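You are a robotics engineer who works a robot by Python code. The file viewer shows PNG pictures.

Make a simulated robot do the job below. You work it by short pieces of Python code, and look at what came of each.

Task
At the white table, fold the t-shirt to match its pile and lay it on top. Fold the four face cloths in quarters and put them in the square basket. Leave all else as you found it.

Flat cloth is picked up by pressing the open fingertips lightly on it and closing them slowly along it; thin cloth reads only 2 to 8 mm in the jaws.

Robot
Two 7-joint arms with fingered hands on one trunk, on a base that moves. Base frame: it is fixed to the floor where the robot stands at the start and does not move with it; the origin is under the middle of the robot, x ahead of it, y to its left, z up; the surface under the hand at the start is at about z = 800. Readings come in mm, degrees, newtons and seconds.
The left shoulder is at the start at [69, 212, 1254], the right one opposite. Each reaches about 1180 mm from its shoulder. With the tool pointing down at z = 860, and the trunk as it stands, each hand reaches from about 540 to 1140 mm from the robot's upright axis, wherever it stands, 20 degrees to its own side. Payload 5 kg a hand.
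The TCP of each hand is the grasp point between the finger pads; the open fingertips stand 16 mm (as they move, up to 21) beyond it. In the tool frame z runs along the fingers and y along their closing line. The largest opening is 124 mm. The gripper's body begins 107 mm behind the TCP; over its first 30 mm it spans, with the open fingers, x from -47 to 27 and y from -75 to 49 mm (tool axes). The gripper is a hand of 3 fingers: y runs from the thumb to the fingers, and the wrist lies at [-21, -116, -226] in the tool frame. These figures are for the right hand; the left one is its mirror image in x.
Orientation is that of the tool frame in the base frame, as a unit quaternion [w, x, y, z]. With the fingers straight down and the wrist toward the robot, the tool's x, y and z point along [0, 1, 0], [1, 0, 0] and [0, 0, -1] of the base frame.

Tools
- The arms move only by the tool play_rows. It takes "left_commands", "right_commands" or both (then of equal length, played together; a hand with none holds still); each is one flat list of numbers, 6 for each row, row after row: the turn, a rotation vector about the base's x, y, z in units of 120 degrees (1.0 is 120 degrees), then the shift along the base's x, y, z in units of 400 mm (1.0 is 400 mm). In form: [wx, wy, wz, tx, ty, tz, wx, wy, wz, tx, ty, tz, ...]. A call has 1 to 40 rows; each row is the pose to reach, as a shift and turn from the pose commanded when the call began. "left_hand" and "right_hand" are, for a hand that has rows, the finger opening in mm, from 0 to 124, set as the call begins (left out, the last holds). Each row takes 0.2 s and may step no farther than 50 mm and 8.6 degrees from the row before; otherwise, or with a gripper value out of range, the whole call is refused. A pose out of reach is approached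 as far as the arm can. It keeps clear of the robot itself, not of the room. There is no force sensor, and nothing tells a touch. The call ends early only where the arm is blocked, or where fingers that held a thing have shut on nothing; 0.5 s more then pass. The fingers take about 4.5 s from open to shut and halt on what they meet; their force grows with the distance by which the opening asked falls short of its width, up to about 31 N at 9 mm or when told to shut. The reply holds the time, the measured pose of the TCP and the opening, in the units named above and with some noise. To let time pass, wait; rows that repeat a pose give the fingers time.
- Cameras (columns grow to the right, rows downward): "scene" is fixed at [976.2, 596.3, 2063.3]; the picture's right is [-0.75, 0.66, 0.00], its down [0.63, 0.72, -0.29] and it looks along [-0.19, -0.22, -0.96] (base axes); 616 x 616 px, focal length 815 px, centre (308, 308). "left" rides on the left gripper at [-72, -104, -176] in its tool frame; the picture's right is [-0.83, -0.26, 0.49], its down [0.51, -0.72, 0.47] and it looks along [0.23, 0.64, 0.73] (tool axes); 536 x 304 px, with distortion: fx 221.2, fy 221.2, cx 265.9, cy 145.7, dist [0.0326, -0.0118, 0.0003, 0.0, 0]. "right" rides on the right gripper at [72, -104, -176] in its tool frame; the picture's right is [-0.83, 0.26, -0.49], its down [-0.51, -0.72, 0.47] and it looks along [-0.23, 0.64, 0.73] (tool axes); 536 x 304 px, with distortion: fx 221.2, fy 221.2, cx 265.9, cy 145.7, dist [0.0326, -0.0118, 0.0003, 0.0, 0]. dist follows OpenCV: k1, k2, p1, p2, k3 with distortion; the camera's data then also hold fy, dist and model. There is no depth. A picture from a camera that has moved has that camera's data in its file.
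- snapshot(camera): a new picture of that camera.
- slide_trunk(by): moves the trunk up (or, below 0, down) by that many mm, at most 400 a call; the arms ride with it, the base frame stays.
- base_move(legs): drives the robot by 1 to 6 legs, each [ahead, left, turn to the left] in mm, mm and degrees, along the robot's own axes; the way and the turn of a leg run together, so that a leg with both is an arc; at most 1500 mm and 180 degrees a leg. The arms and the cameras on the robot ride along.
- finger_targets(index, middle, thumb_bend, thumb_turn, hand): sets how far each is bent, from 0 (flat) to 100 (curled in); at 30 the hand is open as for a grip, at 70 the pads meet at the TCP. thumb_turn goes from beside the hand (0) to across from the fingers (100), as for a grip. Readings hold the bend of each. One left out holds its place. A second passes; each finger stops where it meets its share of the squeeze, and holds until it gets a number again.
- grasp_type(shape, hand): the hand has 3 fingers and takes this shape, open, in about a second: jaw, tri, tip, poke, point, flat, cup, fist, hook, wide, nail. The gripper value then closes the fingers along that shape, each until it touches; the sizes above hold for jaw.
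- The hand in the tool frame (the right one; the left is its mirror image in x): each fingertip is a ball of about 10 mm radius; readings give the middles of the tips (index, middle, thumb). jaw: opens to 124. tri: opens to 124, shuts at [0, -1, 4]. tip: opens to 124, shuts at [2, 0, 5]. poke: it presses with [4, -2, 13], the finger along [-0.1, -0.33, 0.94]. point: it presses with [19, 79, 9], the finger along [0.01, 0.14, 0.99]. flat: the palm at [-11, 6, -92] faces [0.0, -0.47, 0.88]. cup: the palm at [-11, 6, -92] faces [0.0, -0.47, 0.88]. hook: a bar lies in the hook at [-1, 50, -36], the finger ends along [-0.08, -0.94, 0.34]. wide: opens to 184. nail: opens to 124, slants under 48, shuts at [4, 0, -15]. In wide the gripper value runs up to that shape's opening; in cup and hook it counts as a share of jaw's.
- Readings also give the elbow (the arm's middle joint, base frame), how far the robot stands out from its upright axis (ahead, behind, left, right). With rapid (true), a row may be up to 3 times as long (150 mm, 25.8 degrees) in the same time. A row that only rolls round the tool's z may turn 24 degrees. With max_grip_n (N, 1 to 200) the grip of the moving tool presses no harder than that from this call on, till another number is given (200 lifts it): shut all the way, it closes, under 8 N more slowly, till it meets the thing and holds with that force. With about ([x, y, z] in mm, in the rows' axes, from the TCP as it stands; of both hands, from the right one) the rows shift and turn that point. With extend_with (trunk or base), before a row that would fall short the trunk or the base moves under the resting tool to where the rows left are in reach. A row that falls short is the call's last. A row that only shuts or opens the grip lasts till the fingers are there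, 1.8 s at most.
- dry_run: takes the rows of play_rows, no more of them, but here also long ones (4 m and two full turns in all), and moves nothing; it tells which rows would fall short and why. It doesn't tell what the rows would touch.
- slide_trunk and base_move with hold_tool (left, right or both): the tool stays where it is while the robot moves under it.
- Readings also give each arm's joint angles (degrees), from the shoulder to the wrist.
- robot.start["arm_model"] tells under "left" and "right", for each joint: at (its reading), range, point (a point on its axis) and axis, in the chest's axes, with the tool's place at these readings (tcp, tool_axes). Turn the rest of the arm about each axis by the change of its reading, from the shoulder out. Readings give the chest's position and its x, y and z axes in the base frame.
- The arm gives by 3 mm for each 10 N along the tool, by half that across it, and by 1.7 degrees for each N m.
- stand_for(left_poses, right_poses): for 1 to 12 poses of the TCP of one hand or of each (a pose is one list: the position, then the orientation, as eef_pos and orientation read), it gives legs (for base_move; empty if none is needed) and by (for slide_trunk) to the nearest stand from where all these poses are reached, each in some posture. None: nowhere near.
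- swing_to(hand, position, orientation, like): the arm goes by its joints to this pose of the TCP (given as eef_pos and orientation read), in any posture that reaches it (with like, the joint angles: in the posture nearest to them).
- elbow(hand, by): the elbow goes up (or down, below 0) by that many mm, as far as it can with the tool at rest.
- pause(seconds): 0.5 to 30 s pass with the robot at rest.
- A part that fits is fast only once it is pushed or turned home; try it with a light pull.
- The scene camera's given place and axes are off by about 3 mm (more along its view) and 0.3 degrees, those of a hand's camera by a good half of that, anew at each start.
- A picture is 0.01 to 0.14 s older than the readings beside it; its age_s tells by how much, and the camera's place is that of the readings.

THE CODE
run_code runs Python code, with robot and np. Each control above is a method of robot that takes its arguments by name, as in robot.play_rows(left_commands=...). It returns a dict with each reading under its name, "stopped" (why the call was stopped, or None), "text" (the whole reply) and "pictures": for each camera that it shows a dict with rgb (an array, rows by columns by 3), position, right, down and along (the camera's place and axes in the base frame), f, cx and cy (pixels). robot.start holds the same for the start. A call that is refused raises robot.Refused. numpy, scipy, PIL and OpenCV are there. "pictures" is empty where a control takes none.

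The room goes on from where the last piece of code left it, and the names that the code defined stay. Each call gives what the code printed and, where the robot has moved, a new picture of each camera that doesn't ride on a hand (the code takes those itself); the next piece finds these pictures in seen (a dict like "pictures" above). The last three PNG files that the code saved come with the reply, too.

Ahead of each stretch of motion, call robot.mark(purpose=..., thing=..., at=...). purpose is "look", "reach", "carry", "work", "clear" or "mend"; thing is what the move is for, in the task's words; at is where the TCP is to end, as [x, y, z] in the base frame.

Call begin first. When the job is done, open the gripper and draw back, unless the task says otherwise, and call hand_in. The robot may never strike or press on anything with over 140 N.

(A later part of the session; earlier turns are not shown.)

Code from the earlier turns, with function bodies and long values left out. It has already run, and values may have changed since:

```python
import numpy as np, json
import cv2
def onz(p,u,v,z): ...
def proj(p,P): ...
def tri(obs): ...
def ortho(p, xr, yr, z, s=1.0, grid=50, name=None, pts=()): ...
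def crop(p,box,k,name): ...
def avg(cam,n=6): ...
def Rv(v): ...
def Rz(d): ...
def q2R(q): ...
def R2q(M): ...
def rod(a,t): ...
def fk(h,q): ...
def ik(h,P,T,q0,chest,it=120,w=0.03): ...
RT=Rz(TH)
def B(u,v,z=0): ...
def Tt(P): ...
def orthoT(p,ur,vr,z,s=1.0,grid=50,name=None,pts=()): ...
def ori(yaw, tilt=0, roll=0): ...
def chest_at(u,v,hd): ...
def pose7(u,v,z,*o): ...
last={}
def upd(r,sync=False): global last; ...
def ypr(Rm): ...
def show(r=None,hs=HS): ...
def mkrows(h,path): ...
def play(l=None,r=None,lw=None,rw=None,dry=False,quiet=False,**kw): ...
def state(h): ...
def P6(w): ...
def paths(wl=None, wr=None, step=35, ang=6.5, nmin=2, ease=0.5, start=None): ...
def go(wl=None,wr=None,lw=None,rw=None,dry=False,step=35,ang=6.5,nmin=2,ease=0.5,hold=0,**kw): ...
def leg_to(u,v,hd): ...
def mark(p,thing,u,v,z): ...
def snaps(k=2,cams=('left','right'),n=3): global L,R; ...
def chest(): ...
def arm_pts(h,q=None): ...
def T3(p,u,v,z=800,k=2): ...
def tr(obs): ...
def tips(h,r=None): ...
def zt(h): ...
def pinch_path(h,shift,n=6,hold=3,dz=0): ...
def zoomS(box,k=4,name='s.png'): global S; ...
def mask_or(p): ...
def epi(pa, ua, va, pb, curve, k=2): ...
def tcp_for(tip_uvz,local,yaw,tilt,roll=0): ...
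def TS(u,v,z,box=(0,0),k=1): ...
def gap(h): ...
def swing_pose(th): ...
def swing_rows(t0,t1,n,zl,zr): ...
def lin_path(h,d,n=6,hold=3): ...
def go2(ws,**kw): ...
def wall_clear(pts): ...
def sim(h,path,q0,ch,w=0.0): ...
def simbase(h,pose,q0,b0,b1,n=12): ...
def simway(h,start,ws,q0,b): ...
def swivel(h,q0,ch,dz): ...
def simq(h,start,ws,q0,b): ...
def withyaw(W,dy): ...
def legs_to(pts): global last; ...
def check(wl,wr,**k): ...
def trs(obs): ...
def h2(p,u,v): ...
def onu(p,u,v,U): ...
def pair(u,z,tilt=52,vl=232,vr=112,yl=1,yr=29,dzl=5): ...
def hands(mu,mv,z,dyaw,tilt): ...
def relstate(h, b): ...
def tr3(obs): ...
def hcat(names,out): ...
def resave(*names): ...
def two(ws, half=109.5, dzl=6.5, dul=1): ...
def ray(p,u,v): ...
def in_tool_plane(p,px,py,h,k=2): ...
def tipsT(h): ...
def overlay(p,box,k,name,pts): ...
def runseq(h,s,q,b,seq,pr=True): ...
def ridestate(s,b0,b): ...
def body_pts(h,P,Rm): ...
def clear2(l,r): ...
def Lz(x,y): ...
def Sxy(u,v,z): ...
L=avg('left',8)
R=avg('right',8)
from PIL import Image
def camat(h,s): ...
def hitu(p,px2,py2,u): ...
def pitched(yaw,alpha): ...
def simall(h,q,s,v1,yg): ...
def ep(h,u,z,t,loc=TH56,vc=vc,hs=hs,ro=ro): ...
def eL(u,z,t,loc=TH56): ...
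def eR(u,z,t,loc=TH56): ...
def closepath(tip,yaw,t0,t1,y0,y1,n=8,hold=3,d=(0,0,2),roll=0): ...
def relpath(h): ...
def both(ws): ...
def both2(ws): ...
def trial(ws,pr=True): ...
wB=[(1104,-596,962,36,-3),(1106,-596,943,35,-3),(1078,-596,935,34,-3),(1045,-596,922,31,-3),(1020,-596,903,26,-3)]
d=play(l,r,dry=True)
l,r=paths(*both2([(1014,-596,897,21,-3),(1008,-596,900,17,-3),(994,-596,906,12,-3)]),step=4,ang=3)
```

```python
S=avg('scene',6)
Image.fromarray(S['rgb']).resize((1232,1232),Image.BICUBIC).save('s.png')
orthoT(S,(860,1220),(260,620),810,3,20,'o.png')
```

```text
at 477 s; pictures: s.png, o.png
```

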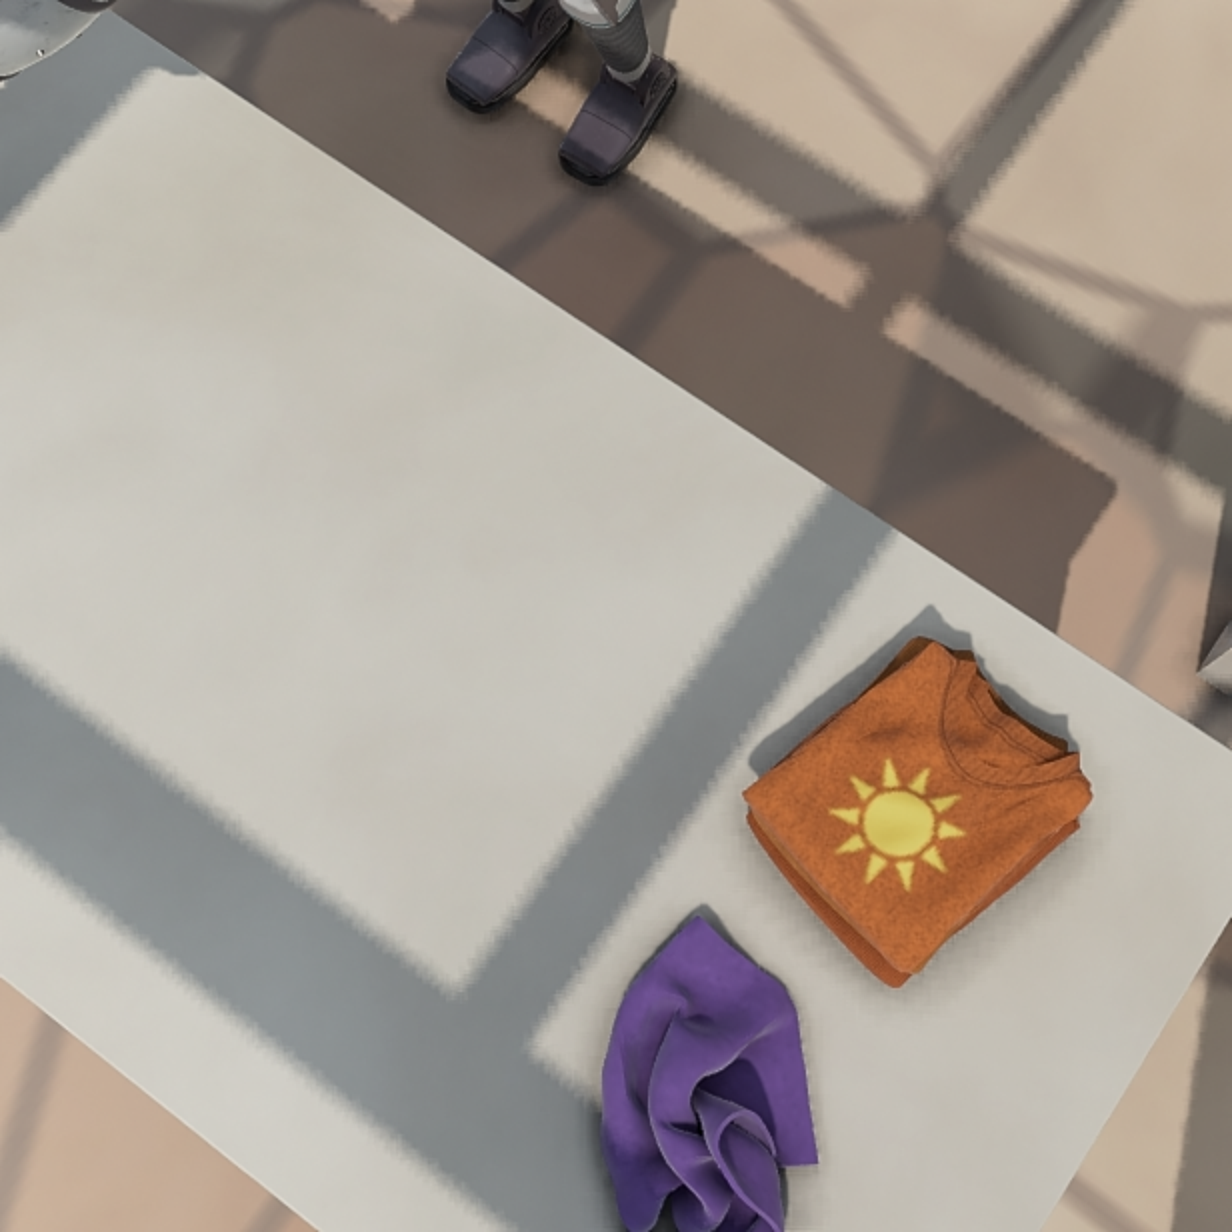

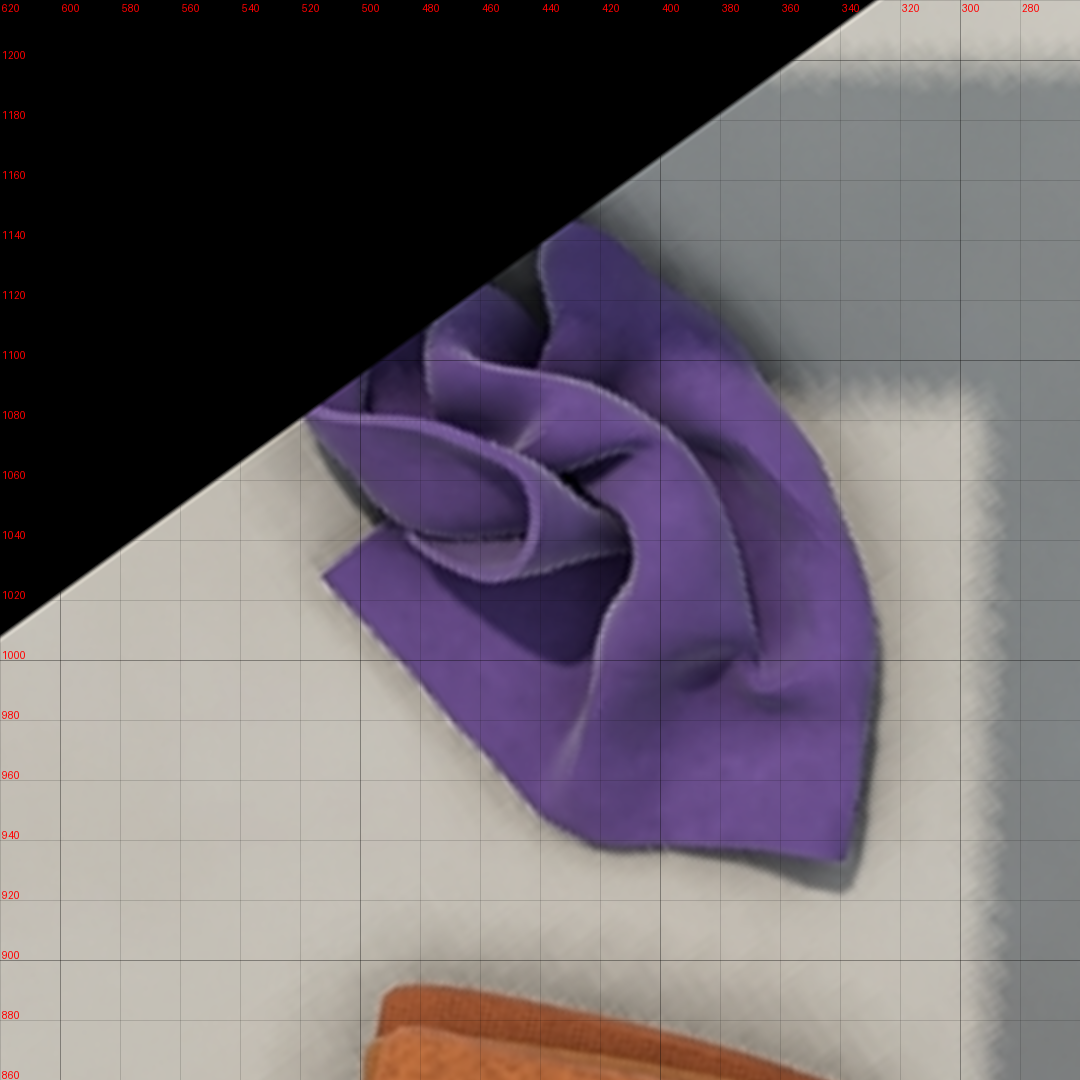

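```python
wl=[(984,-597,914,-3,15,-23),(950,-585,965,-3,24,-20),(860,-500,1010,0,24,-8),(780,-380,1010,5,20,0)]
wr=[(978,-682,907,-3,15,23),(944,-686,960,0,26,20),(860,-690,1010,6,26,8),(780,-660,1010,8,20,0)]
check(wl,wr)
l,r=paths(wl,wr); print('clear',clear2(l,r),len(l))
Q={}
for h,pp in (('left',l),('right',r)):
    res=sim(h,pp,last[h+'_joint angles'],chest()); q=np.array([x[0] for x in res]); Q[h]=q[-1]
    print(h,q.round().astype(int).tolist())
b0=(-28,-517,0.2)
for b in [(60,150,0),(60,150,12),(100,120,15),(40,200,8),(140,200,5)]:
    print('stand',b)
    sl=ridestate(np.r_[wl[-1]],b0,b); sr=ridestate(np.r_[wr[-1]],b0,b)
    print(' ride',sl.round(),sr.round())
    for yw in (43,0,-47):
        runseq('left',sl,Q['left'],b,[[(1000,482,900,yw,5),(1003,482,820,yw,1)]])
    for yw in (40,0,-45):
        runseq('right',sr,Q['right'],b,[[(950,350,900,yw,5),(957,358,815,yw,1)]])
```

```text
left 11 err 0.0 wall 626 j4 114.0 q [ 133.   42. -122.  114.   31.  -64.  101.] elb [ 404.  -12. 1352.]
right 11 err 0.0 wall 1348 j4 114.0 q [ 146.   39. -139.  114.   26.  -43.  108.] elb [  388. -1010.  1427.]
cams 91
clear 31 11
left [[119, 14, -122, 63, 45, -18, 99], [117, 18, -114, 71, 30, -26, 105], [118, 22, -112, 78, 24, -32, 107], [121, 24, -113, 84, 25, -37, 106], [124, 27, -115, 92, 26, -44, 105], [127, 30, -116, 98, 27, -51, 105], [128, 33, -117, 103, 27, -55, 105], [130, 35, -119, 107, 28, -59, 104], [131, 38, -120, 110, 29, -61, 103], [133, 40, -121, 112, 30, -63, 102], [133, 42, -122, 114, 31, -64, 101]]
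right [[126, 30, -135, 71, 23, -10, 125], [123, 36, -125, 78, 13, -17, 122], [123, 40, -122, 84, 8, -21, 121], [128, 41, -126, 90, 11, -23, 119], [133, 42, -130, 95, 13, -27, 116], [137, 43, -133, 100, 15, -31, 113], [139, 43, -135, 105, 15, -35, 112], [141, 42, -136, 108, 18, -38, 110], [143, 41, -138, 111, 21, -40, 109], [145, 40, -139, 112, 24, -42, 108], [146, 39, -139, 114, 26, -43, 108]]
stand (60, 150, 0)
 ride [ 868.  284. 1010.    5.   20.    0.] [ 867.    4. 1010.    8.   20.    0.]
   left [1003, 482, 820, 43, 1] [117.0, 33.0, -120.0, 69.0, 59.0, -60.0, 97.0] {'err': 0.0, 'j4': 111, 'j6': (-68, -60), 'j2': 33} [549.0, 600.0, 1240.0]
   left [1003, 482, 820, 0, 1] [123.0, 37.0, -133.0, 70.0, 74.0, -26.0, 54.0] {'err': 0.0, 'j4': 111, 'j6': (-59, -25), 'j2': 36} [529.0, 631.0, 1278.0]
   left [1003, 482, 820, -47, 1] [107.0, 39.0, -104.0, 51.0, 129.0, -42.0, -53.0] {'err': 91.1, 'j4': 112, 'j6': (-55, 0), 'j2': 38} [521.0, 636.0, 1186.0]
   right [957, 358, 815, 40, 1] [120.0, -4.0, -135.0, 57.0, 106.0, -20.0, 23.0] {'err': 0.0, 'j4': 112, 'j6': (-41, -8), 'j2': -3} [607.0, -2.0, 1265.0]
   right [957, 358, 815, 0, 1] [119.0, -8.0, -130.0, 59.0, 71.0, -46.0, 87.0] {'err': 0.0, 'j4': 112, 'j6': (-50, -45), 'j2': -7} [602.0, 31.0, 1256.0]
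   right [957, 358, 815, -45, 1] [110.0, -19.0, -124.0, 34.0, 75.0, -76.0, 108.0] {'err': 0.0, 'j4': 113, 'j6': (-82, -49), 'j2': -19} [568.0, 128.0, 1190.0]
stand (60, 150, 12)
 ride [ 823.  449. 1010.   17.   20.    0.] [ 880.  175. 1010.   20.   20.    0.]
   left [1003, 482, 820, 43, 1] [113.0, 16.0, -116.0, 57.0, 61.0, -59.0, 90.0] {'err': 0.0, 'j4': 108, 'j6': (-66, -59), 'j2': 15} [522.0, 569.0, 1216.0]
   left [1003, 482, 820, 0, 1] [118.0, 20.0, -128.0, 59.0, 85.0, -27.0, 41.0] {'err': 0.0, 'j4': 108, 'j6': (-57, -26), 'j2': 20} [505.0, 607.0, 1250.0]
   left [1003, 482, 820, -47, 1] [113.0, 14.0, -130.0, 33.0, -17.0, 45.0, 111.0] {'err': 11.5, 'j4': 111, 'j6': (-56, 44), 'j2': 14} [525.0, 561.0, 1204.0]
   right [957, 358, 815, 40, 1] [126.0, 9.0, -143.0, 69.0, 91.0, -14.0, 44.0] {'err': 0.0, 'j4': 110, 'j6': (-38, -13), 'j2': 9} [647.0, 4.0, 1312.0]
   right [957, 358, 815, 0, 1] [124.0, 7.0, -135.0, 70.0, 66.0, -46.0, 97.0] {'err': 0.0, 'j4': 111, 'j6': (-50, -45), 'j2': 6} [647.0, 28.0, 1293.0]
   right [957, 358, 815, -45, 1] [116.0, -1.0, -126.0, 53.0, 76.0, -77.0, 119.0] {'err': 0.0, 'j4': 113, 'j6': (-83, -48), 'j2': -1} [632.0, 99.0, 1232.0]
stand (100, 120, 15)
 ride [ 846.  459. 1010.   20.   20.    0.] [ 918.  188. 1010.   23.   20.    0.]
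   left [1003, 482, 820, 43, 1] [115.0, 18.0, -117.0, 64.0, 59.0, -59.0, 93.0] {'err': 0.0, 'j4': 108, 'j6': (-66, -59), 'j2': 17} [532.0, 579.0, 1226.0]
   left [1003, 482, 820, 0, 1] [121.0, 21.0, -130.0, 65.0, 82.0, -25.0, 45.0] {'err': 0.0, 'j4': 108, 'j6': (-56, -24), 'j2': 21} [515.0, 607.0, 1268.0]
   left [1003, 482, 820, -47, 1] [114.0, 18.0, -124.0, 43.0, -26.0, 42.0, 114.0] {'err': 27.1, 'j4': 112, 'j6': (-57, 42), 'j2': 18} [528.0, 583.0, 1214.0]
   right [957, 358, 815, 40, 1] [129.0, 11.0, -144.0, 77.0, 69.0, -16.0, 69.0] {'err': 0.0, 'j4': 110, 'j6': (-38, -16), 'j2': 11} [693.0, -11.0, 1331.0]
   right [957, 358, 815, 0, 1] [125.0, 9.0, -134.0, 77.0, 63.0, -50.0, 104.0] {'err': 0.0, 'j4': 111, 'j6': (-54, -47), 'j2': 9} [694.0, 11.0, 1303.0]
   right [957, 358, 815, -45, 1] [117.0, 1.0, -126.0, 61.0, 76.0, -80.0, 126.0] {'err': 0.0, 'j4': 113, 'j6': (-86, -49), 'j2': 1} [681.0, 78.0, 1246.0]
stand (40, 200, 8)
 ride [ 822.  445. 1010.   13.   20.    0.] [ 860.  168. 1010.   16.   20.    0.]
   left [1003, 482, 820, 43, 1] [113.0, 16.0, -116.0, 56.0, 61.0, -61.0, 92.0] {'err': 0.0, 'j4': 108, 'j6': (-68, -60), 'j2': 16} [529.0, 587.0, 1214.0]
   left [1003, 482, 820, 0, 1] [118.0, 21.0, -127.0, 60.0, 80.0, -29.0, 47.0] {'err': 0.0, 'j4': 108, 'j6': (-58, -28), 'j2': 21} [512.0, 632.0, 1249.0]
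   left [1003, 482, 820, -47, 1] [105.0, 20.0, -99.0, 37.0, 126.0, -47.0, -54.0] {'err': 0.0, 'j4': 111, 'j6': (-56, -4), 'j2': 19} [511.0, 614.0, 1162.0]
   right [957, 358, 815, 40, 1] [123.0, 10.0, -138.0, 65.0, 101.0, -16.0, 27.0] {'err': 0.0, 'j4': 110, 'j6': (-37, -10), 'j2': 10} [618.0, 10.0, 1290.0]
   right [957, 358, 815, 0, 1] [123.0, 6.0, -136.0, 68.0, 68.0, -42.0, 93.0] {'err': 0.0, 'j4': 110, 'j6': (-47, -42), 'j2': 5} [616.0, 47.0, 1290.0]
   right [957, 358, 815, -45, 1] [116.0, -2.0, -126.0, 51.0, 76.0, -75.0, 115.0] {'err': 0.0, 'j4': 112, 'j6': (-80, -48), 'j2': -2} [605.0, 118.0, 1230.0]
stand (140, 200, 5)
 ride [ 934.  404. 1010.   10.   20.    0.] [ 957.  125. 1010.   13.   20.    0.]
   left [1003, 482, 820, 43, 1] [118.0, 30.0, -119.0, 83.0, 54.0, -67.0, 107.0] {'err': 0.0, 'j4': 111, 'j6': (-74, -67), 'j2': 30} [601.0, 670.0, 1248.0]
   left [1003, 482, 820, 0, 1] [124.0, 35.0, -130.0, 85.0, 56.0, -33.0, 73.0] {'err': 0.0, 'j4': 109, 'j6': (-56, -32), 'j2': 35} [575.0, 708.0, 1287.0]
   left [1003, 482, 820, -47, 1] [123.0, 34.0, -134.0, 71.0, -31.0, 25.0, 126.0] {'err': 67.3, 'j4': 113, 'j6': (-57, 24), 'j2': 33} [582.0, 699.0, 1282.0]
   right [957, 358, 815, 40, 1] [131.0, 7.0, -144.0, 83.0, 58.0, -15.0, 78.0] {'err': 0.0, 'j4': 112, 'j6': (-40, -14), 'j2': 6} [699.0, 4.0, 1349.0]
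   right [957, 358, 815, 0, 1] [126.0, 6.0, -133.0, 85.0, 58.0, -50.0, 107.0] {'err': 0.0, 'j4': 113, 'j6': (-54, -46), 'j2': 5} [705.0, 15.0, 1313.0]
   right [957, 358, 815, -45, 1] [119.0, -1.0, -125.0, 71.0, 72.0, -80.0, 129.0] {'err': 0.0, 'j4': 114, 'j6': (-85, -49), 'j2': -1} [702.0, 78.0, 1262.0]
at 477 s; pictures: none, as the robot has not moved
```

```python
wl=[(982,-597,913,-3,14,-23),(950,-585,965,-3,24,-20),(870,-510,1005,0,24,-8),(800,-400,1010,3,20,0)]
wr=[(977,-682,906,-3,14,23),(944,-688,960,0,26,20),(870,-690,1005,6,26,10),(800,-670,1010,8,20,0)]
d=go(wl,wr,dry=True)
if 'every row is in reach' in d['text']:
    mark('clear','face cloth',800,-670,1010)
    go(wl,wr,step=32,ease=0.8)
    snaps(2)
```

```text
every row is in reach
left fingertips at the last pose, as now bent (base frame): [[897.0, -218.0, 1015.0], [891.0, -195.0, 1015.0], [842.0, -225.0, 996.0]]
right fingertips at the last pose, as now bent (base frame): [[949.0, -464.0, 1015.0], [958.0, -485.0, 1016.0], [900.0, -491.0, 997.0]]
t 480.0 stopped None robot [ -28. -517.] 0.2 chest z 1261.1
  left [ 799.5 -399.8 1010.2] [ 2.7 20.   0.2] err [-0.5  0.2  0.2] w 39.1 bend [58.0, 58.0, 57.0, 100.0] 
     tips [[-8.2, 28.2, 5.0], [16.6, 28.5, 4.8], [0.5, -29.8, 3.6]] q [ 132.   40. -119.  110.   32.  -62.   98.]
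  right [ 799.5 -670.3 1010.1] [ 8.2 20.  -0. ] err [-0.5 -0.3  0.1] w 38.8 bend [58.0, 58.0, 57.0, 100.0] 
     tips [[8.2, 27.7, 4.7], [-15.0, 28.8, 4.8], [0.0, -30.1, 2.8]] q [ 136.   46. -124.  111.   31.  -46.   91.]
at 480 s; pictures: scene, left.png, right.png
```

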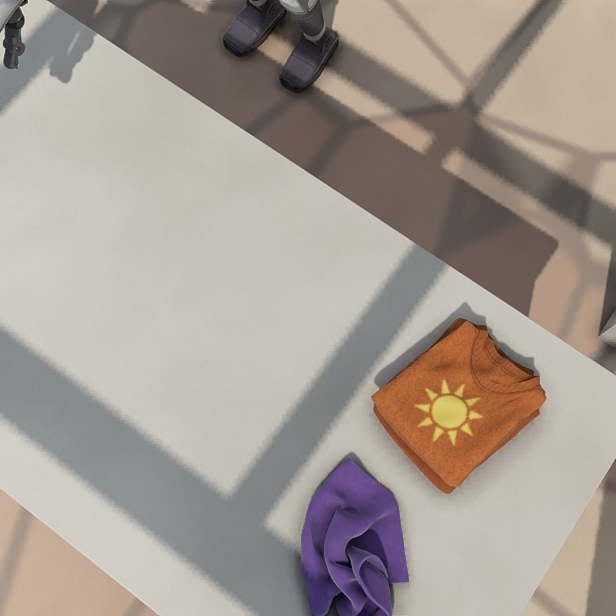

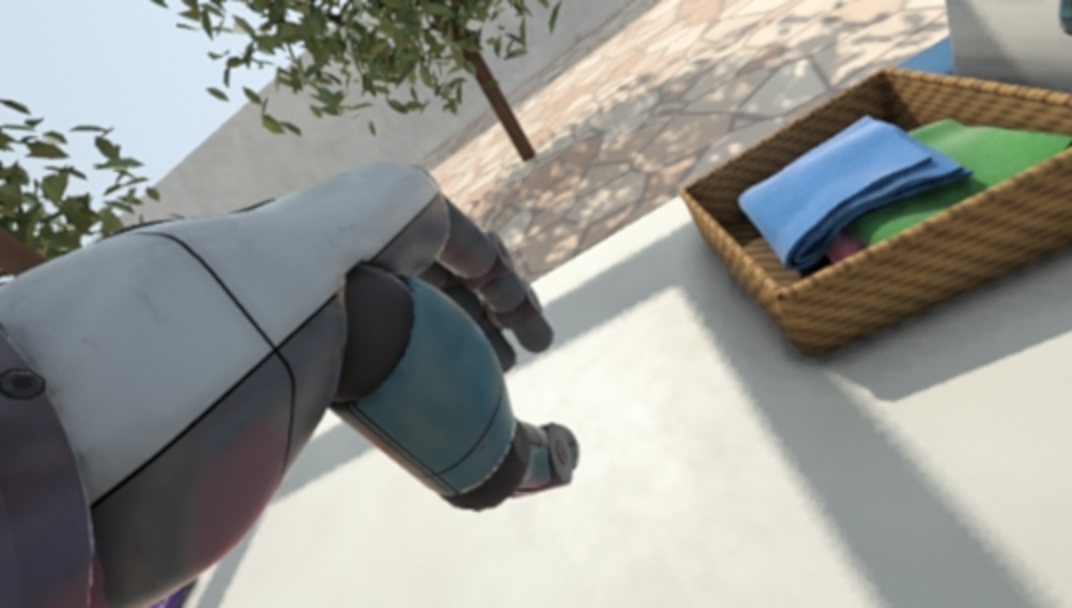

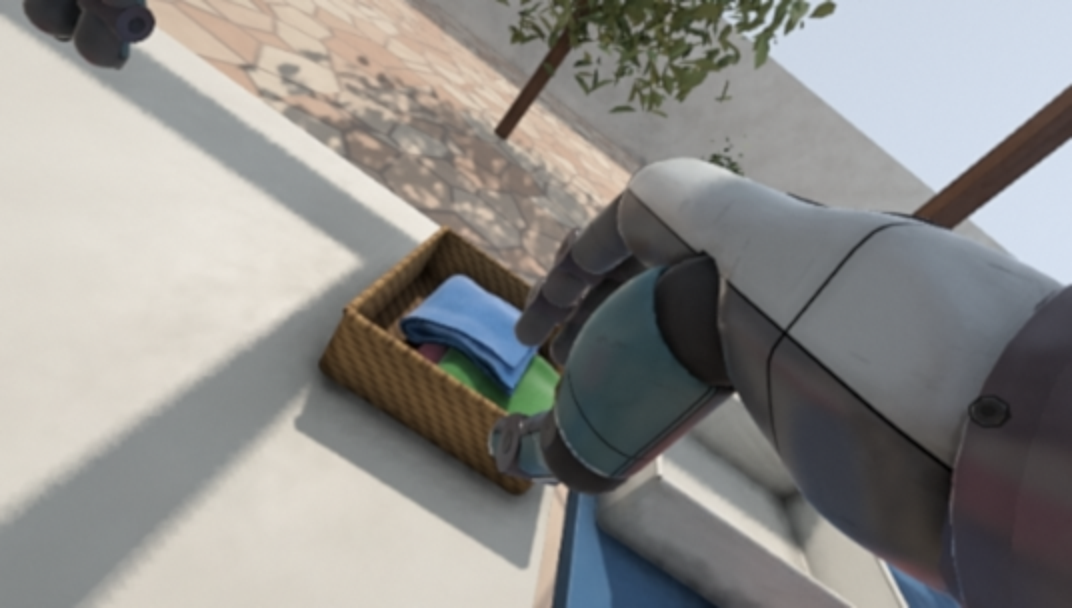

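```python
b=(60,170,6)
print(relstate('left',b).round(),relstate('right',b).round(),leg_to(*b))
s=relstate('right',b)
mark('reach','face cloth',*s[:3])
upd(robot.base_move(legs=[leg_to(*b)]),True); show()
snaps(2)
```

```text
[ 872.  370. 1010.    9.   20.    0.] [ 899.  102. 1010.   14.   20.    0.] [125.147285127408, 681.9169483547105, 5.800000000000001]
t 486.5 stopped None robot [ 61. 161.] 6.1 chest z 1261.3
  left [ 873.5  360.7 1010.3] [ 8.5 19.9  0.3] err [0. 0. 0.] w 39.1 bend [58.0, 58.0, 57.0, 100.0] 
     tips [[-8.2, 28.2, 5.0], [16.6, 28.5, 4.8], [0.5, -29.8, 3.6]] q [ 132.   40. -119.  110.   32.  -62.   98.]
  right [ 900.9   92.3 1010.2] [13.9 20.   0.1] err [0. 0. 0.] w 38.8 bend [58.0, 58.0, 57.0, 100.0] 
     tips [[8.2, 27.7, 4.7], [-15.0, 28.8, 4.8], [0.0, -30.1, 2.8]] q [ 136.   46. -124.  111.   31.  -46.   91.]
at 486 s; pictures: scene, left.png, right.png
```

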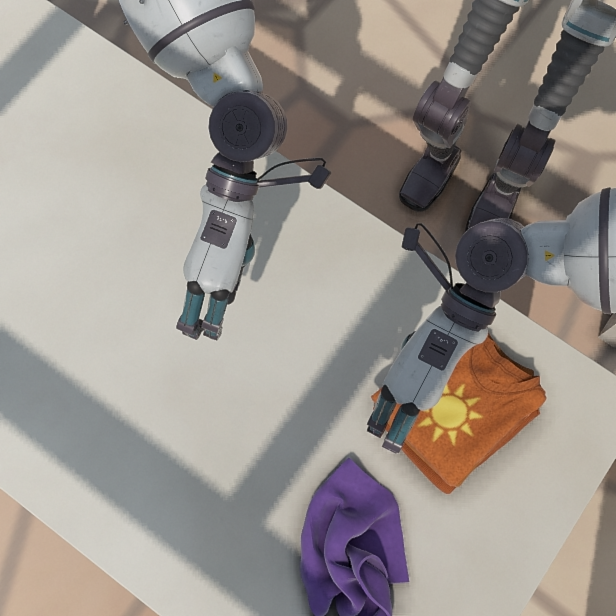

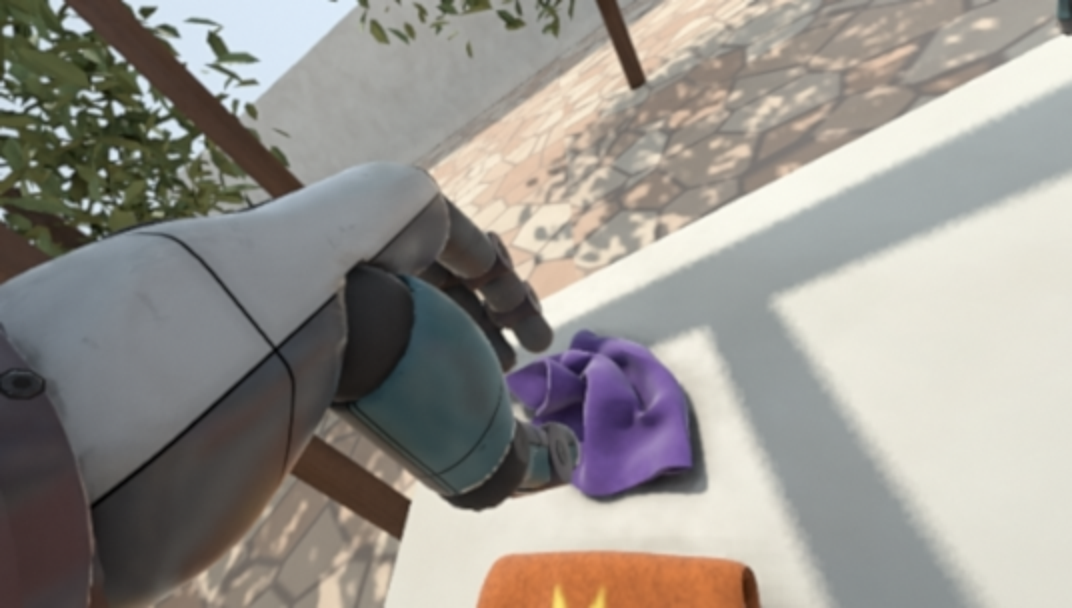

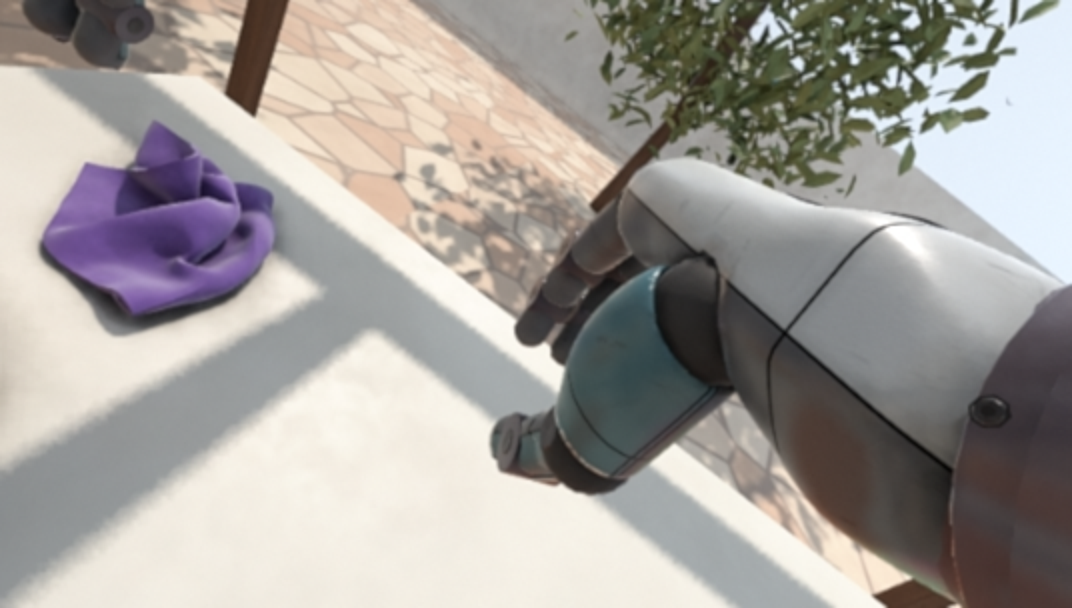

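```python
snaps(2,n=8); S=avg('scene',6)
crop(L,(240,150,370,265),9,'a.png'); crop(R,(10,50,150,180),8,'b.png'); crop(S,(285,440,425,616),7,'c.png')
L1,R1,S1=L,R,S
```

```text
at 486 s; pictures: a.png, b.png, c.png
```

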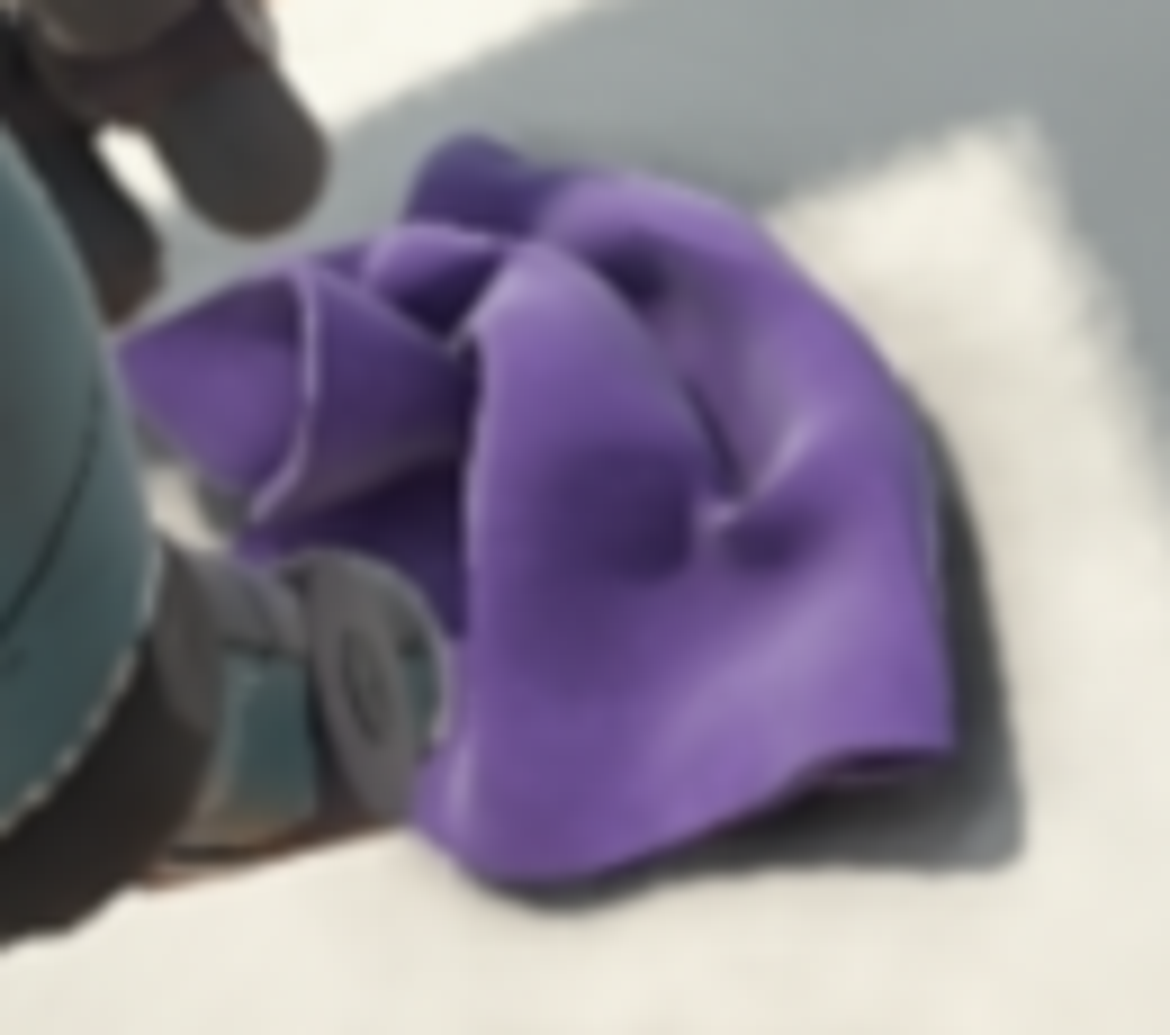

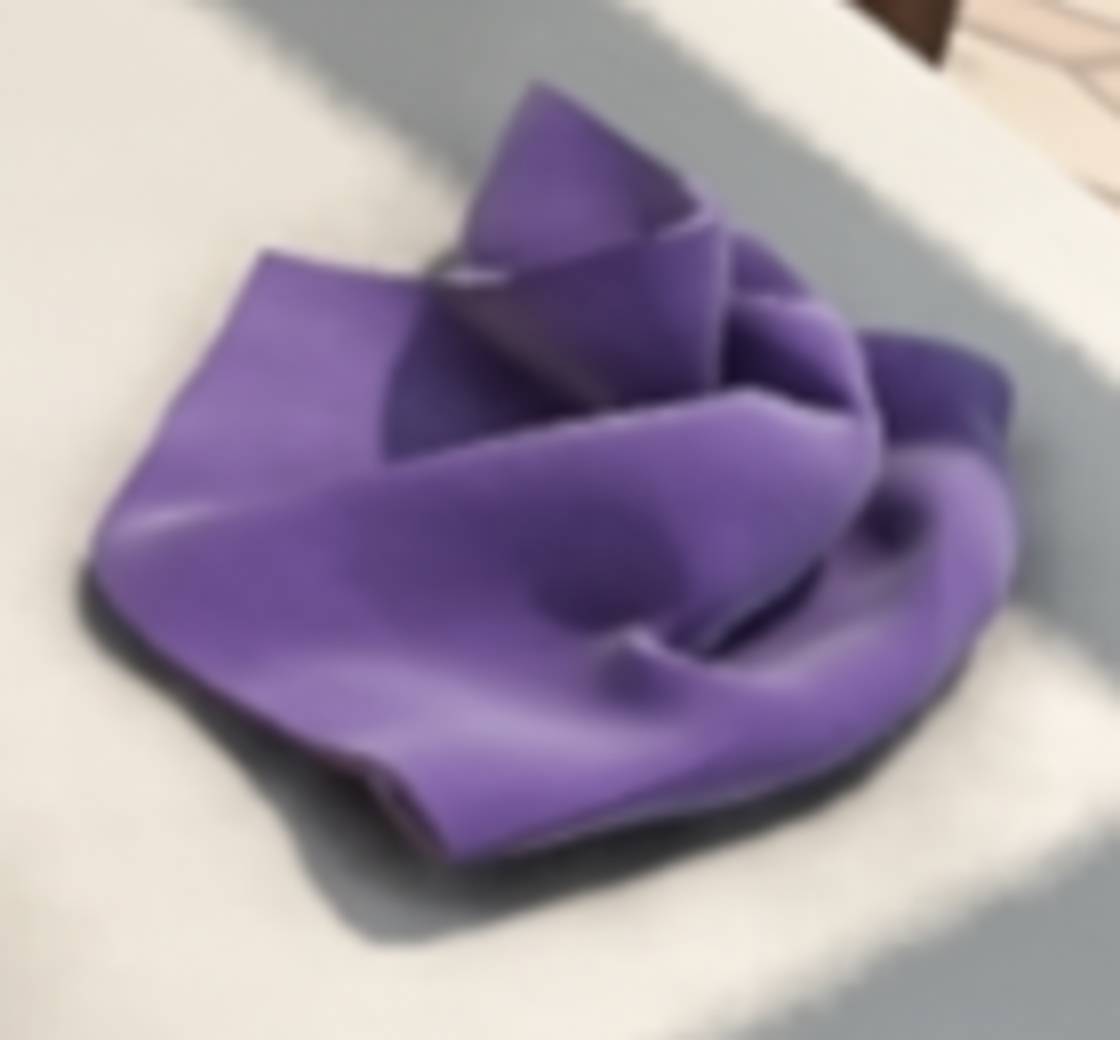

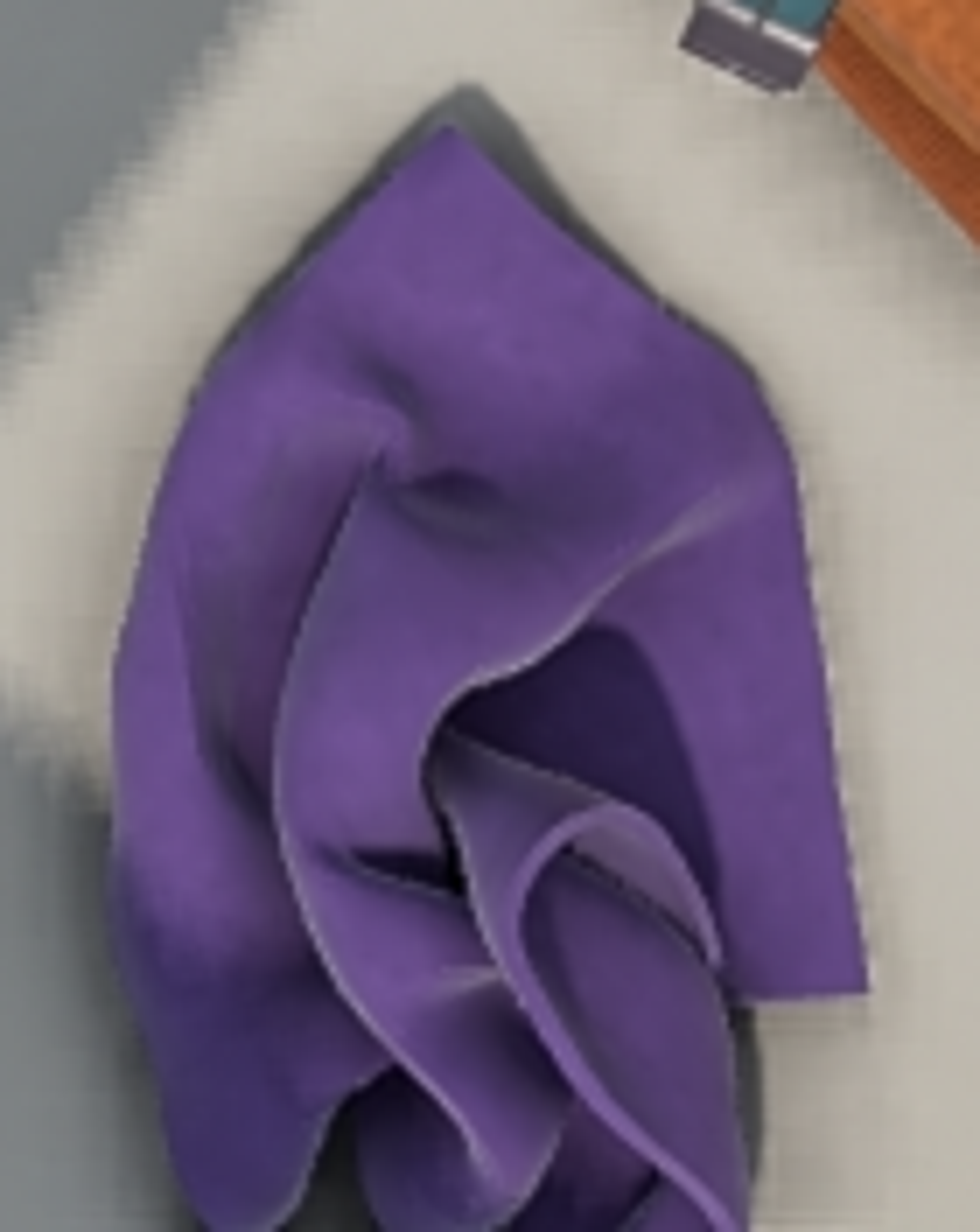

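```python
def pl(x,y): return (L1,240+(x+.5)/9-.5,150+(y+.5)/9-.5)
def pr_(x,y): return (R1,10+(x+.5)/8-.5,50+(y+.5)/8-.5)
def ps(x,y): return (S1,285+(x+.5)/7-.5,440+(y+.5)/7-.5)
for n,o in dict(C1=[pl(952,748),pr_(452,860),ps(450,122)],C2=[pr_(263,248),ps(868,992)],C3=[pl(116,350),pr_(540,78)],
   dimple=[pl(718,515),pr_(635,635),ps(385,440)], loop=[pl(305,270),pr_(715,220),ps(520,900)], ridge=[pl(478,330),pr_(750,390),ps(430,740)],
   bend=[pl(425,810),pr_(95,555),ps(790,450)], lowloop=[pl(255,515),pr_(450,272),ps(712,960)], kink=[pl(820,762),pr_(378,762)]).items():
    X,e=tri(o); print(n,Tt(X).round(1),e)
def enh(p,box,k,name,g=0.55):
    a=np.array(Image.fromarray(p['rgb']).crop(box).resize(((box[2]-box[0])*k,(box[3]-box[1])*k),Image.LANCZOS)).astype(float)/255
    Image.fromarray((np.clip(a*1.3,0,1)**g*255).astype(np.uint8)).save(name)
enh(R1,(18,115,108,175),12,'a.png'); enh(L1,(285,200,360,255),14,'b.png')
```

```text
C1 [933.5 340.4 814.3] [3.7, 2.4, 1.5]
C2 [1027.5  513.6  802.3] [0.0, 0.0]
C3 [1093.6  524.4  838.1] [1.7, 1.7]
dimple [994.5 371.1 817.8] [5.2, 2.1, 4.9]
loop [1057.7  441.1  866. ] [4.9, 4.4, 1.2]
ridge [1042.6  409.5  843.9] [4.6, 4.2, 1.3]
bend [947.5 439.6 811.4] [11.1, 9.5, 2.1]
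lowloop [1041.2  484.9  818.6] [5.7, 3.0, 2.9]
kink [946.4 371.  803.2] [0.5, 0.5]
at 486 s; pictures: a.png, b.png
```

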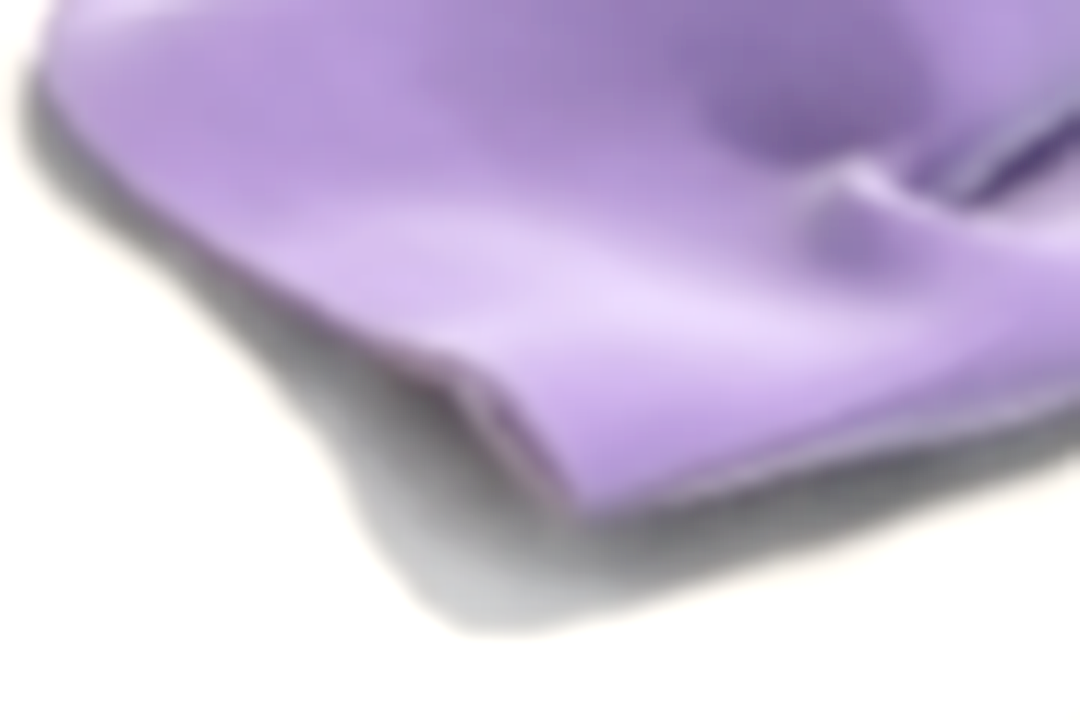

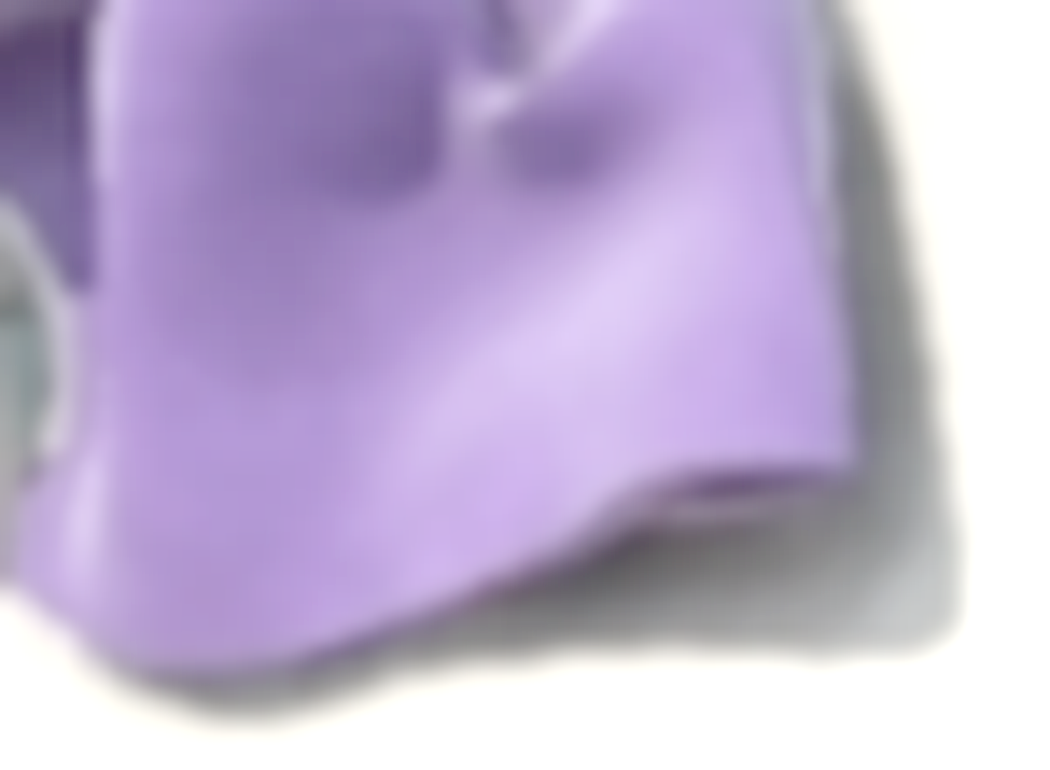

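```python
import scipy.optimize as so
def ray(o):
    p,x,y=o; P0=Tt(onz(p,x,y,900.)); P1=Tt(onz(p,x,y,800.)); return P0,(P1-P0)/np.linalg.norm(P1-P0)
def rd(a,b):
    (p,d),(q,e)=a,b; n=np.cross(d,e); t=np.cross(q-p,e)@n/(n@n); s=np.cross(q-p,d)@n/(n@n); return (p+t*d+q+s*e)/2, (q-p)@n/np.linalg.norm(n)
def match(A,Bc,fa,fb):
    Bc=np.array(Bc,float); t=np.linspace(0,len(Bc)-1,200); Bi=np.c_[np.interp(t,range(len(Bc)),Bc[:,0]),np.interp(t,range(len(Bc)),Bc[:,1])]
    rb=[ray(fb(*x)) for x in Bi]
    for a in A:
        ra=ray(fa(*a)); res=[rd(ra,r) for r in rb]; d=np.array([x[1] for x in res]); idx=np.where(np.sign(d[1:])!=np.sign(d[:-1]))[0]
        print(a,[res[i][0].round().tolist() for i in idx] or ('min',res[np.argmin(abs(d))][0].round(),abs(d).min().round(1)))
print('top edge R vs S')
match([(580,105),(620,140),(660,172),(695,200),(715,220)],[(735,1232),(700,1190),(640,1140),(580,1075),(540,1000),(518,930),(525,880)],pr_,ps)
print('top edge R vs L')
match([(580,105),(620,140),(660,172),(695,200),(715,220)],[(116,350),(160,322),(210,295),(260,272),(305,265)],pr_,pl)
print('low edge R vs S')
match([(520,115),(500,155),(480,200),(463,245)],[(750,1232),(740,1130),(732,1040),(715,970)],pr_,ps)
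print('low edge R vs L')
match([(520,115),(500,155),(480,200),(463,245)],[(116,350),(135,400),(170,440),(215,478),(255,500)],pr_,pl)
for s in [(1040,520,930,-15,0),(1060,515,900,-25,-5),(1030,500,930,-20,5,-15)]:
    p=camat('left',np.array(s,float)); print(s,Tt(p['position']).round())
for ws in ([(1040,515,930,-15,0),(1080,503,838,-30,-10)],[(1040,515,930,-10,0),(1080,503,838,-15,-15)],[(1040,515,930,-10,0,-10),(1080,503,838,-20,-10,-25)],[(1040,515,930,-10,0,-10),(1080,503,838,0,-10,-25)]):
    print(ws[-1]); check(ws,None)
```

```text
top edge R vs S
Traceback (most recent call last):
  File "code242", line 13, in <module>
    match([(580,105),(620,140),(660,172),(695,200),(715,220)],[(735,1232),(700,1190),(640,1140),(580,1075),(540,1000),(518,930),(525,880)],pr_,ps)
    ~~~~~^^^^^^^^^^^^^^^^^^^^^^^^^^^^^^^^^^^^^^^^^^^^^^^^^^^^^^^^^^^^^^^^^^^^^^^^^^^^^^^^^^^^^^^^^^^^^^^^^^^^^^^^^^^^^^^^^^^^^^^^^^^^^^^^^^^^^^^^^
  File "code242", line 8, in match
    rb=[ray(fb(*x)) for x in Bi]
        ~~~^^^^^^^^
  File "code242", line 3, in ray
    p,x,y=o; P0=Tt(onz(p,x,y,900.)); P1=Tt(onz(p,x,y,800.)); return P0,(P1-P0)/np.linalg.norm(P1-P0)
                   ~~~^^^^^^^^^^^^
  File "code2", line 13, in onz
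    o,d=ray(p,u,v); return o+d*(z-o[2])/d[2]
        ~~~^^^^^^^
TypeError: ray() takes 1 positional argument but 3 were given
at 486 s; pictures: none, as the robot has not moved
```

```python
def ray(p,u,v):
    x=(u-p['cx'])/p['f']; y=(v-p['cy'])/p.get('fy',p['f'])
    if 'dist' in p:
        K=np.array([[p['f'],0,p['cx']],[0,p.get('fy',p['f']),p['cy']],[0,0,1.]])
        x,y=cv2.undistortPoints(np.array([[[u,v]]],float),K,np.array(p['dist'],float))[0,0]
    d=np.array(p['right'])*x+np.array(p['down'])*y+np.array(p['along'])
    return np.array(p['position'],float),d/np.linalg.norm(d)
def rayT(o):
    P,d=ray(*o); return RT.T@P,RT.T@d
def match(A,Bc,fa,fb):
    Bc=np.array(Bc,float); t=np.linspace(0,len(Bc)-1,200); Bi=np.c_[np.interp(t,range(len(Bc)),Bc[:,0]),np.interp(t,range(len(Bc)),Bc[:,1])]
    rb=[rayT(fb(*x)) for x in Bi]
    for a in A:
        ra=rayT(fa(*a)); res=[rd(ra,r) for r in rb]; d=np.array([x[1] for x in res]); idx=np.where(np.sign(d[1:])!=np.sign(d[:-1]))[0]
        print(a,[res[i][0].round().tolist() for i in idx] or ('min',res[np.argmin(abs(d))][0].round(),abs(d).min().round(1)))
print('top edge R vs S')
match([(580,105),(620,140),(660,172),(695,200),(715,220)],[(735,1232),(700,1190),(640,1140),(580,1075),(540,1000),(518,930),(525,880)],pr_,ps)
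print('top edge R vs L')
match([(580,105),(620,140),(660,172),(695,200),(715,220)],[(116,350),(160,322),(210,295),(260,272),(305,265)],pr_,pl)
print('low edge R vs S')
match([(520,115),(500,155),(480,200),(463,245)],[(750,1232),(740,1130),(732,1040),(715,970)],pr_,ps)
print('low edge R vs L')
match([(520,115),(500,155),(480,200),(463,245)],[(116,350),(135,400),(170,440),(215,478),(255,500)],pr_,pl)
for s in [(1040,520,930,-15,0),(1060,515,900,-25,-5),(1030,500,930,-20,5,-15)]:
    p=camat('left',np.array(s,float)); print(s,Tt(p['position']).round())
for ws in ([(1040,515,930,-15,0),(1080,503,838,-30,-10)],[(1040,515,930,-10,0),(1080,503,838,-15,-15)],[(1040,515,930,-10,0,-10),(1080,503,838,-20,-10,-25)],[(1040,515,930,-10,0,-10),(1080,503,838,0,-10,-25)]):
    print(ws[-1]); check(ws,None)
```

```text
top edge R vs S
(580, 105) [[1080.0, 500.0, 848.0]]
(620, 140) [[1080.0, 486.0, 847.0]]
(660, 172) [[1077.0, 472.0, 849.0]]
(695, 200) [[1068.0, 453.0, 857.0], [1055.0, 440.0, 868.0]]
(715, 220) ('min', array([1062.,  443.,  860.]), np.float64(2.4))
top edge R vs L
(580, 105) ('min', array([1000.,  414.,  916.]), np.float64(1.8))
(620, 140) ('min', array([1021.,  425.,  899.]), np.float64(2.7))
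(660, 172) ('min', array([1043.,  437.,  880.]), np.float64(3.3))
(695, 200) ('min', array([1066.,  449.,  861.]), np.float64(3.8))
(715, 220) ('min', array([1082.,  458.,  847.]), np.float64(4.9))
low edge R vs S
(520, 115) ('min', array([1081.,  516.,  833.]), np.float64(0.9))
(500, 155) [[1077.0, 515.0, 822.0]]
(480, 200) [[1069.0, 508.0, 815.0]]
(463, 245) [[1064.0, 506.0, 804.0]]
low edge R vs L
(520, 115) [[1097.0, 533.0, 819.0]]
(500, 155) [[1090.0, 529.0, 811.0]]
(480, 200) [[1079.0, 520.0, 805.0]]
(463, 245) [[1064.0, 506.0, 804.0]]
(1040, 520, 930, -15, 0) [ 920.  477. 1107.]
(1060, 515, 900, -25, -5) [ 948.  487. 1085.]
(1030, 500, 930, -20, 5, -15) [ 908.  518. 1109.]
(1080, 503, 838, -30, -10)
left 10 err 35.3 wall 91 j4 107.0 q [ 106.    9. -103.    8.  124.  -58.  -44.] elb [ 569.  469. 1159.]
(1080, 503, 838, -15, -15)
left 10 err 54.8 wall 89 j4 107.0 q [ 109.   13. -112.   22.  120.  -54.  -19.] elb [ 565.  503. 1180.]
(1080, 503, 838, -20, -10, -25)
left 11 err 69.9 wall 92 j4 107.0 q [103.  12. -95.   5. 134. -67. -34.] elb [ 562.  490. 1146.]
(1080, 503, 838, 0, -10, -25)
left 11 err 36.2 wall 87 j4 107.0 q [ 105.   20. -103.   23.  132.  -50.   -8.] elb [ 544.  552. 1157.]
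at 486 s; pictures: none, as the robot has not moved
```

```python
for t in (6,10,14):
    check([(1000,470,960,0,14),(1068,502,900,-3,t),(1079,499,834,-3,t)],None)
d=go([(1000,470,960,0,14),(1068,502,900,-3,10),(1079,499,834,-3,10)],None,dry=True)
```

```text
left 10 err 0.0 wall 94 j4 108.0 q [ 115.   23. -126.   47.   99.  -22.   23.] elb [ 541.  582. 1226.]
left 10 err 0.0 wall 95 j4 108.0 q [ 117.   24. -129.   51.   89.  -17.   35.] elb [ 536.  592. 1235.]
left 10 err 0.0 wall 96 j4 107.0 q [ 117.   25. -130.   54.   69.  -13.   55.] elb [ 531.  603. 1236.]
every row is in reach
left fingertips at the last pose, as now bent (base frame): [[975.0, 718.0, 834.0], [972.0, 742.0, 834.0], [917.0, 717.0, 825.0]]
at 486 s; pictures: scene
```

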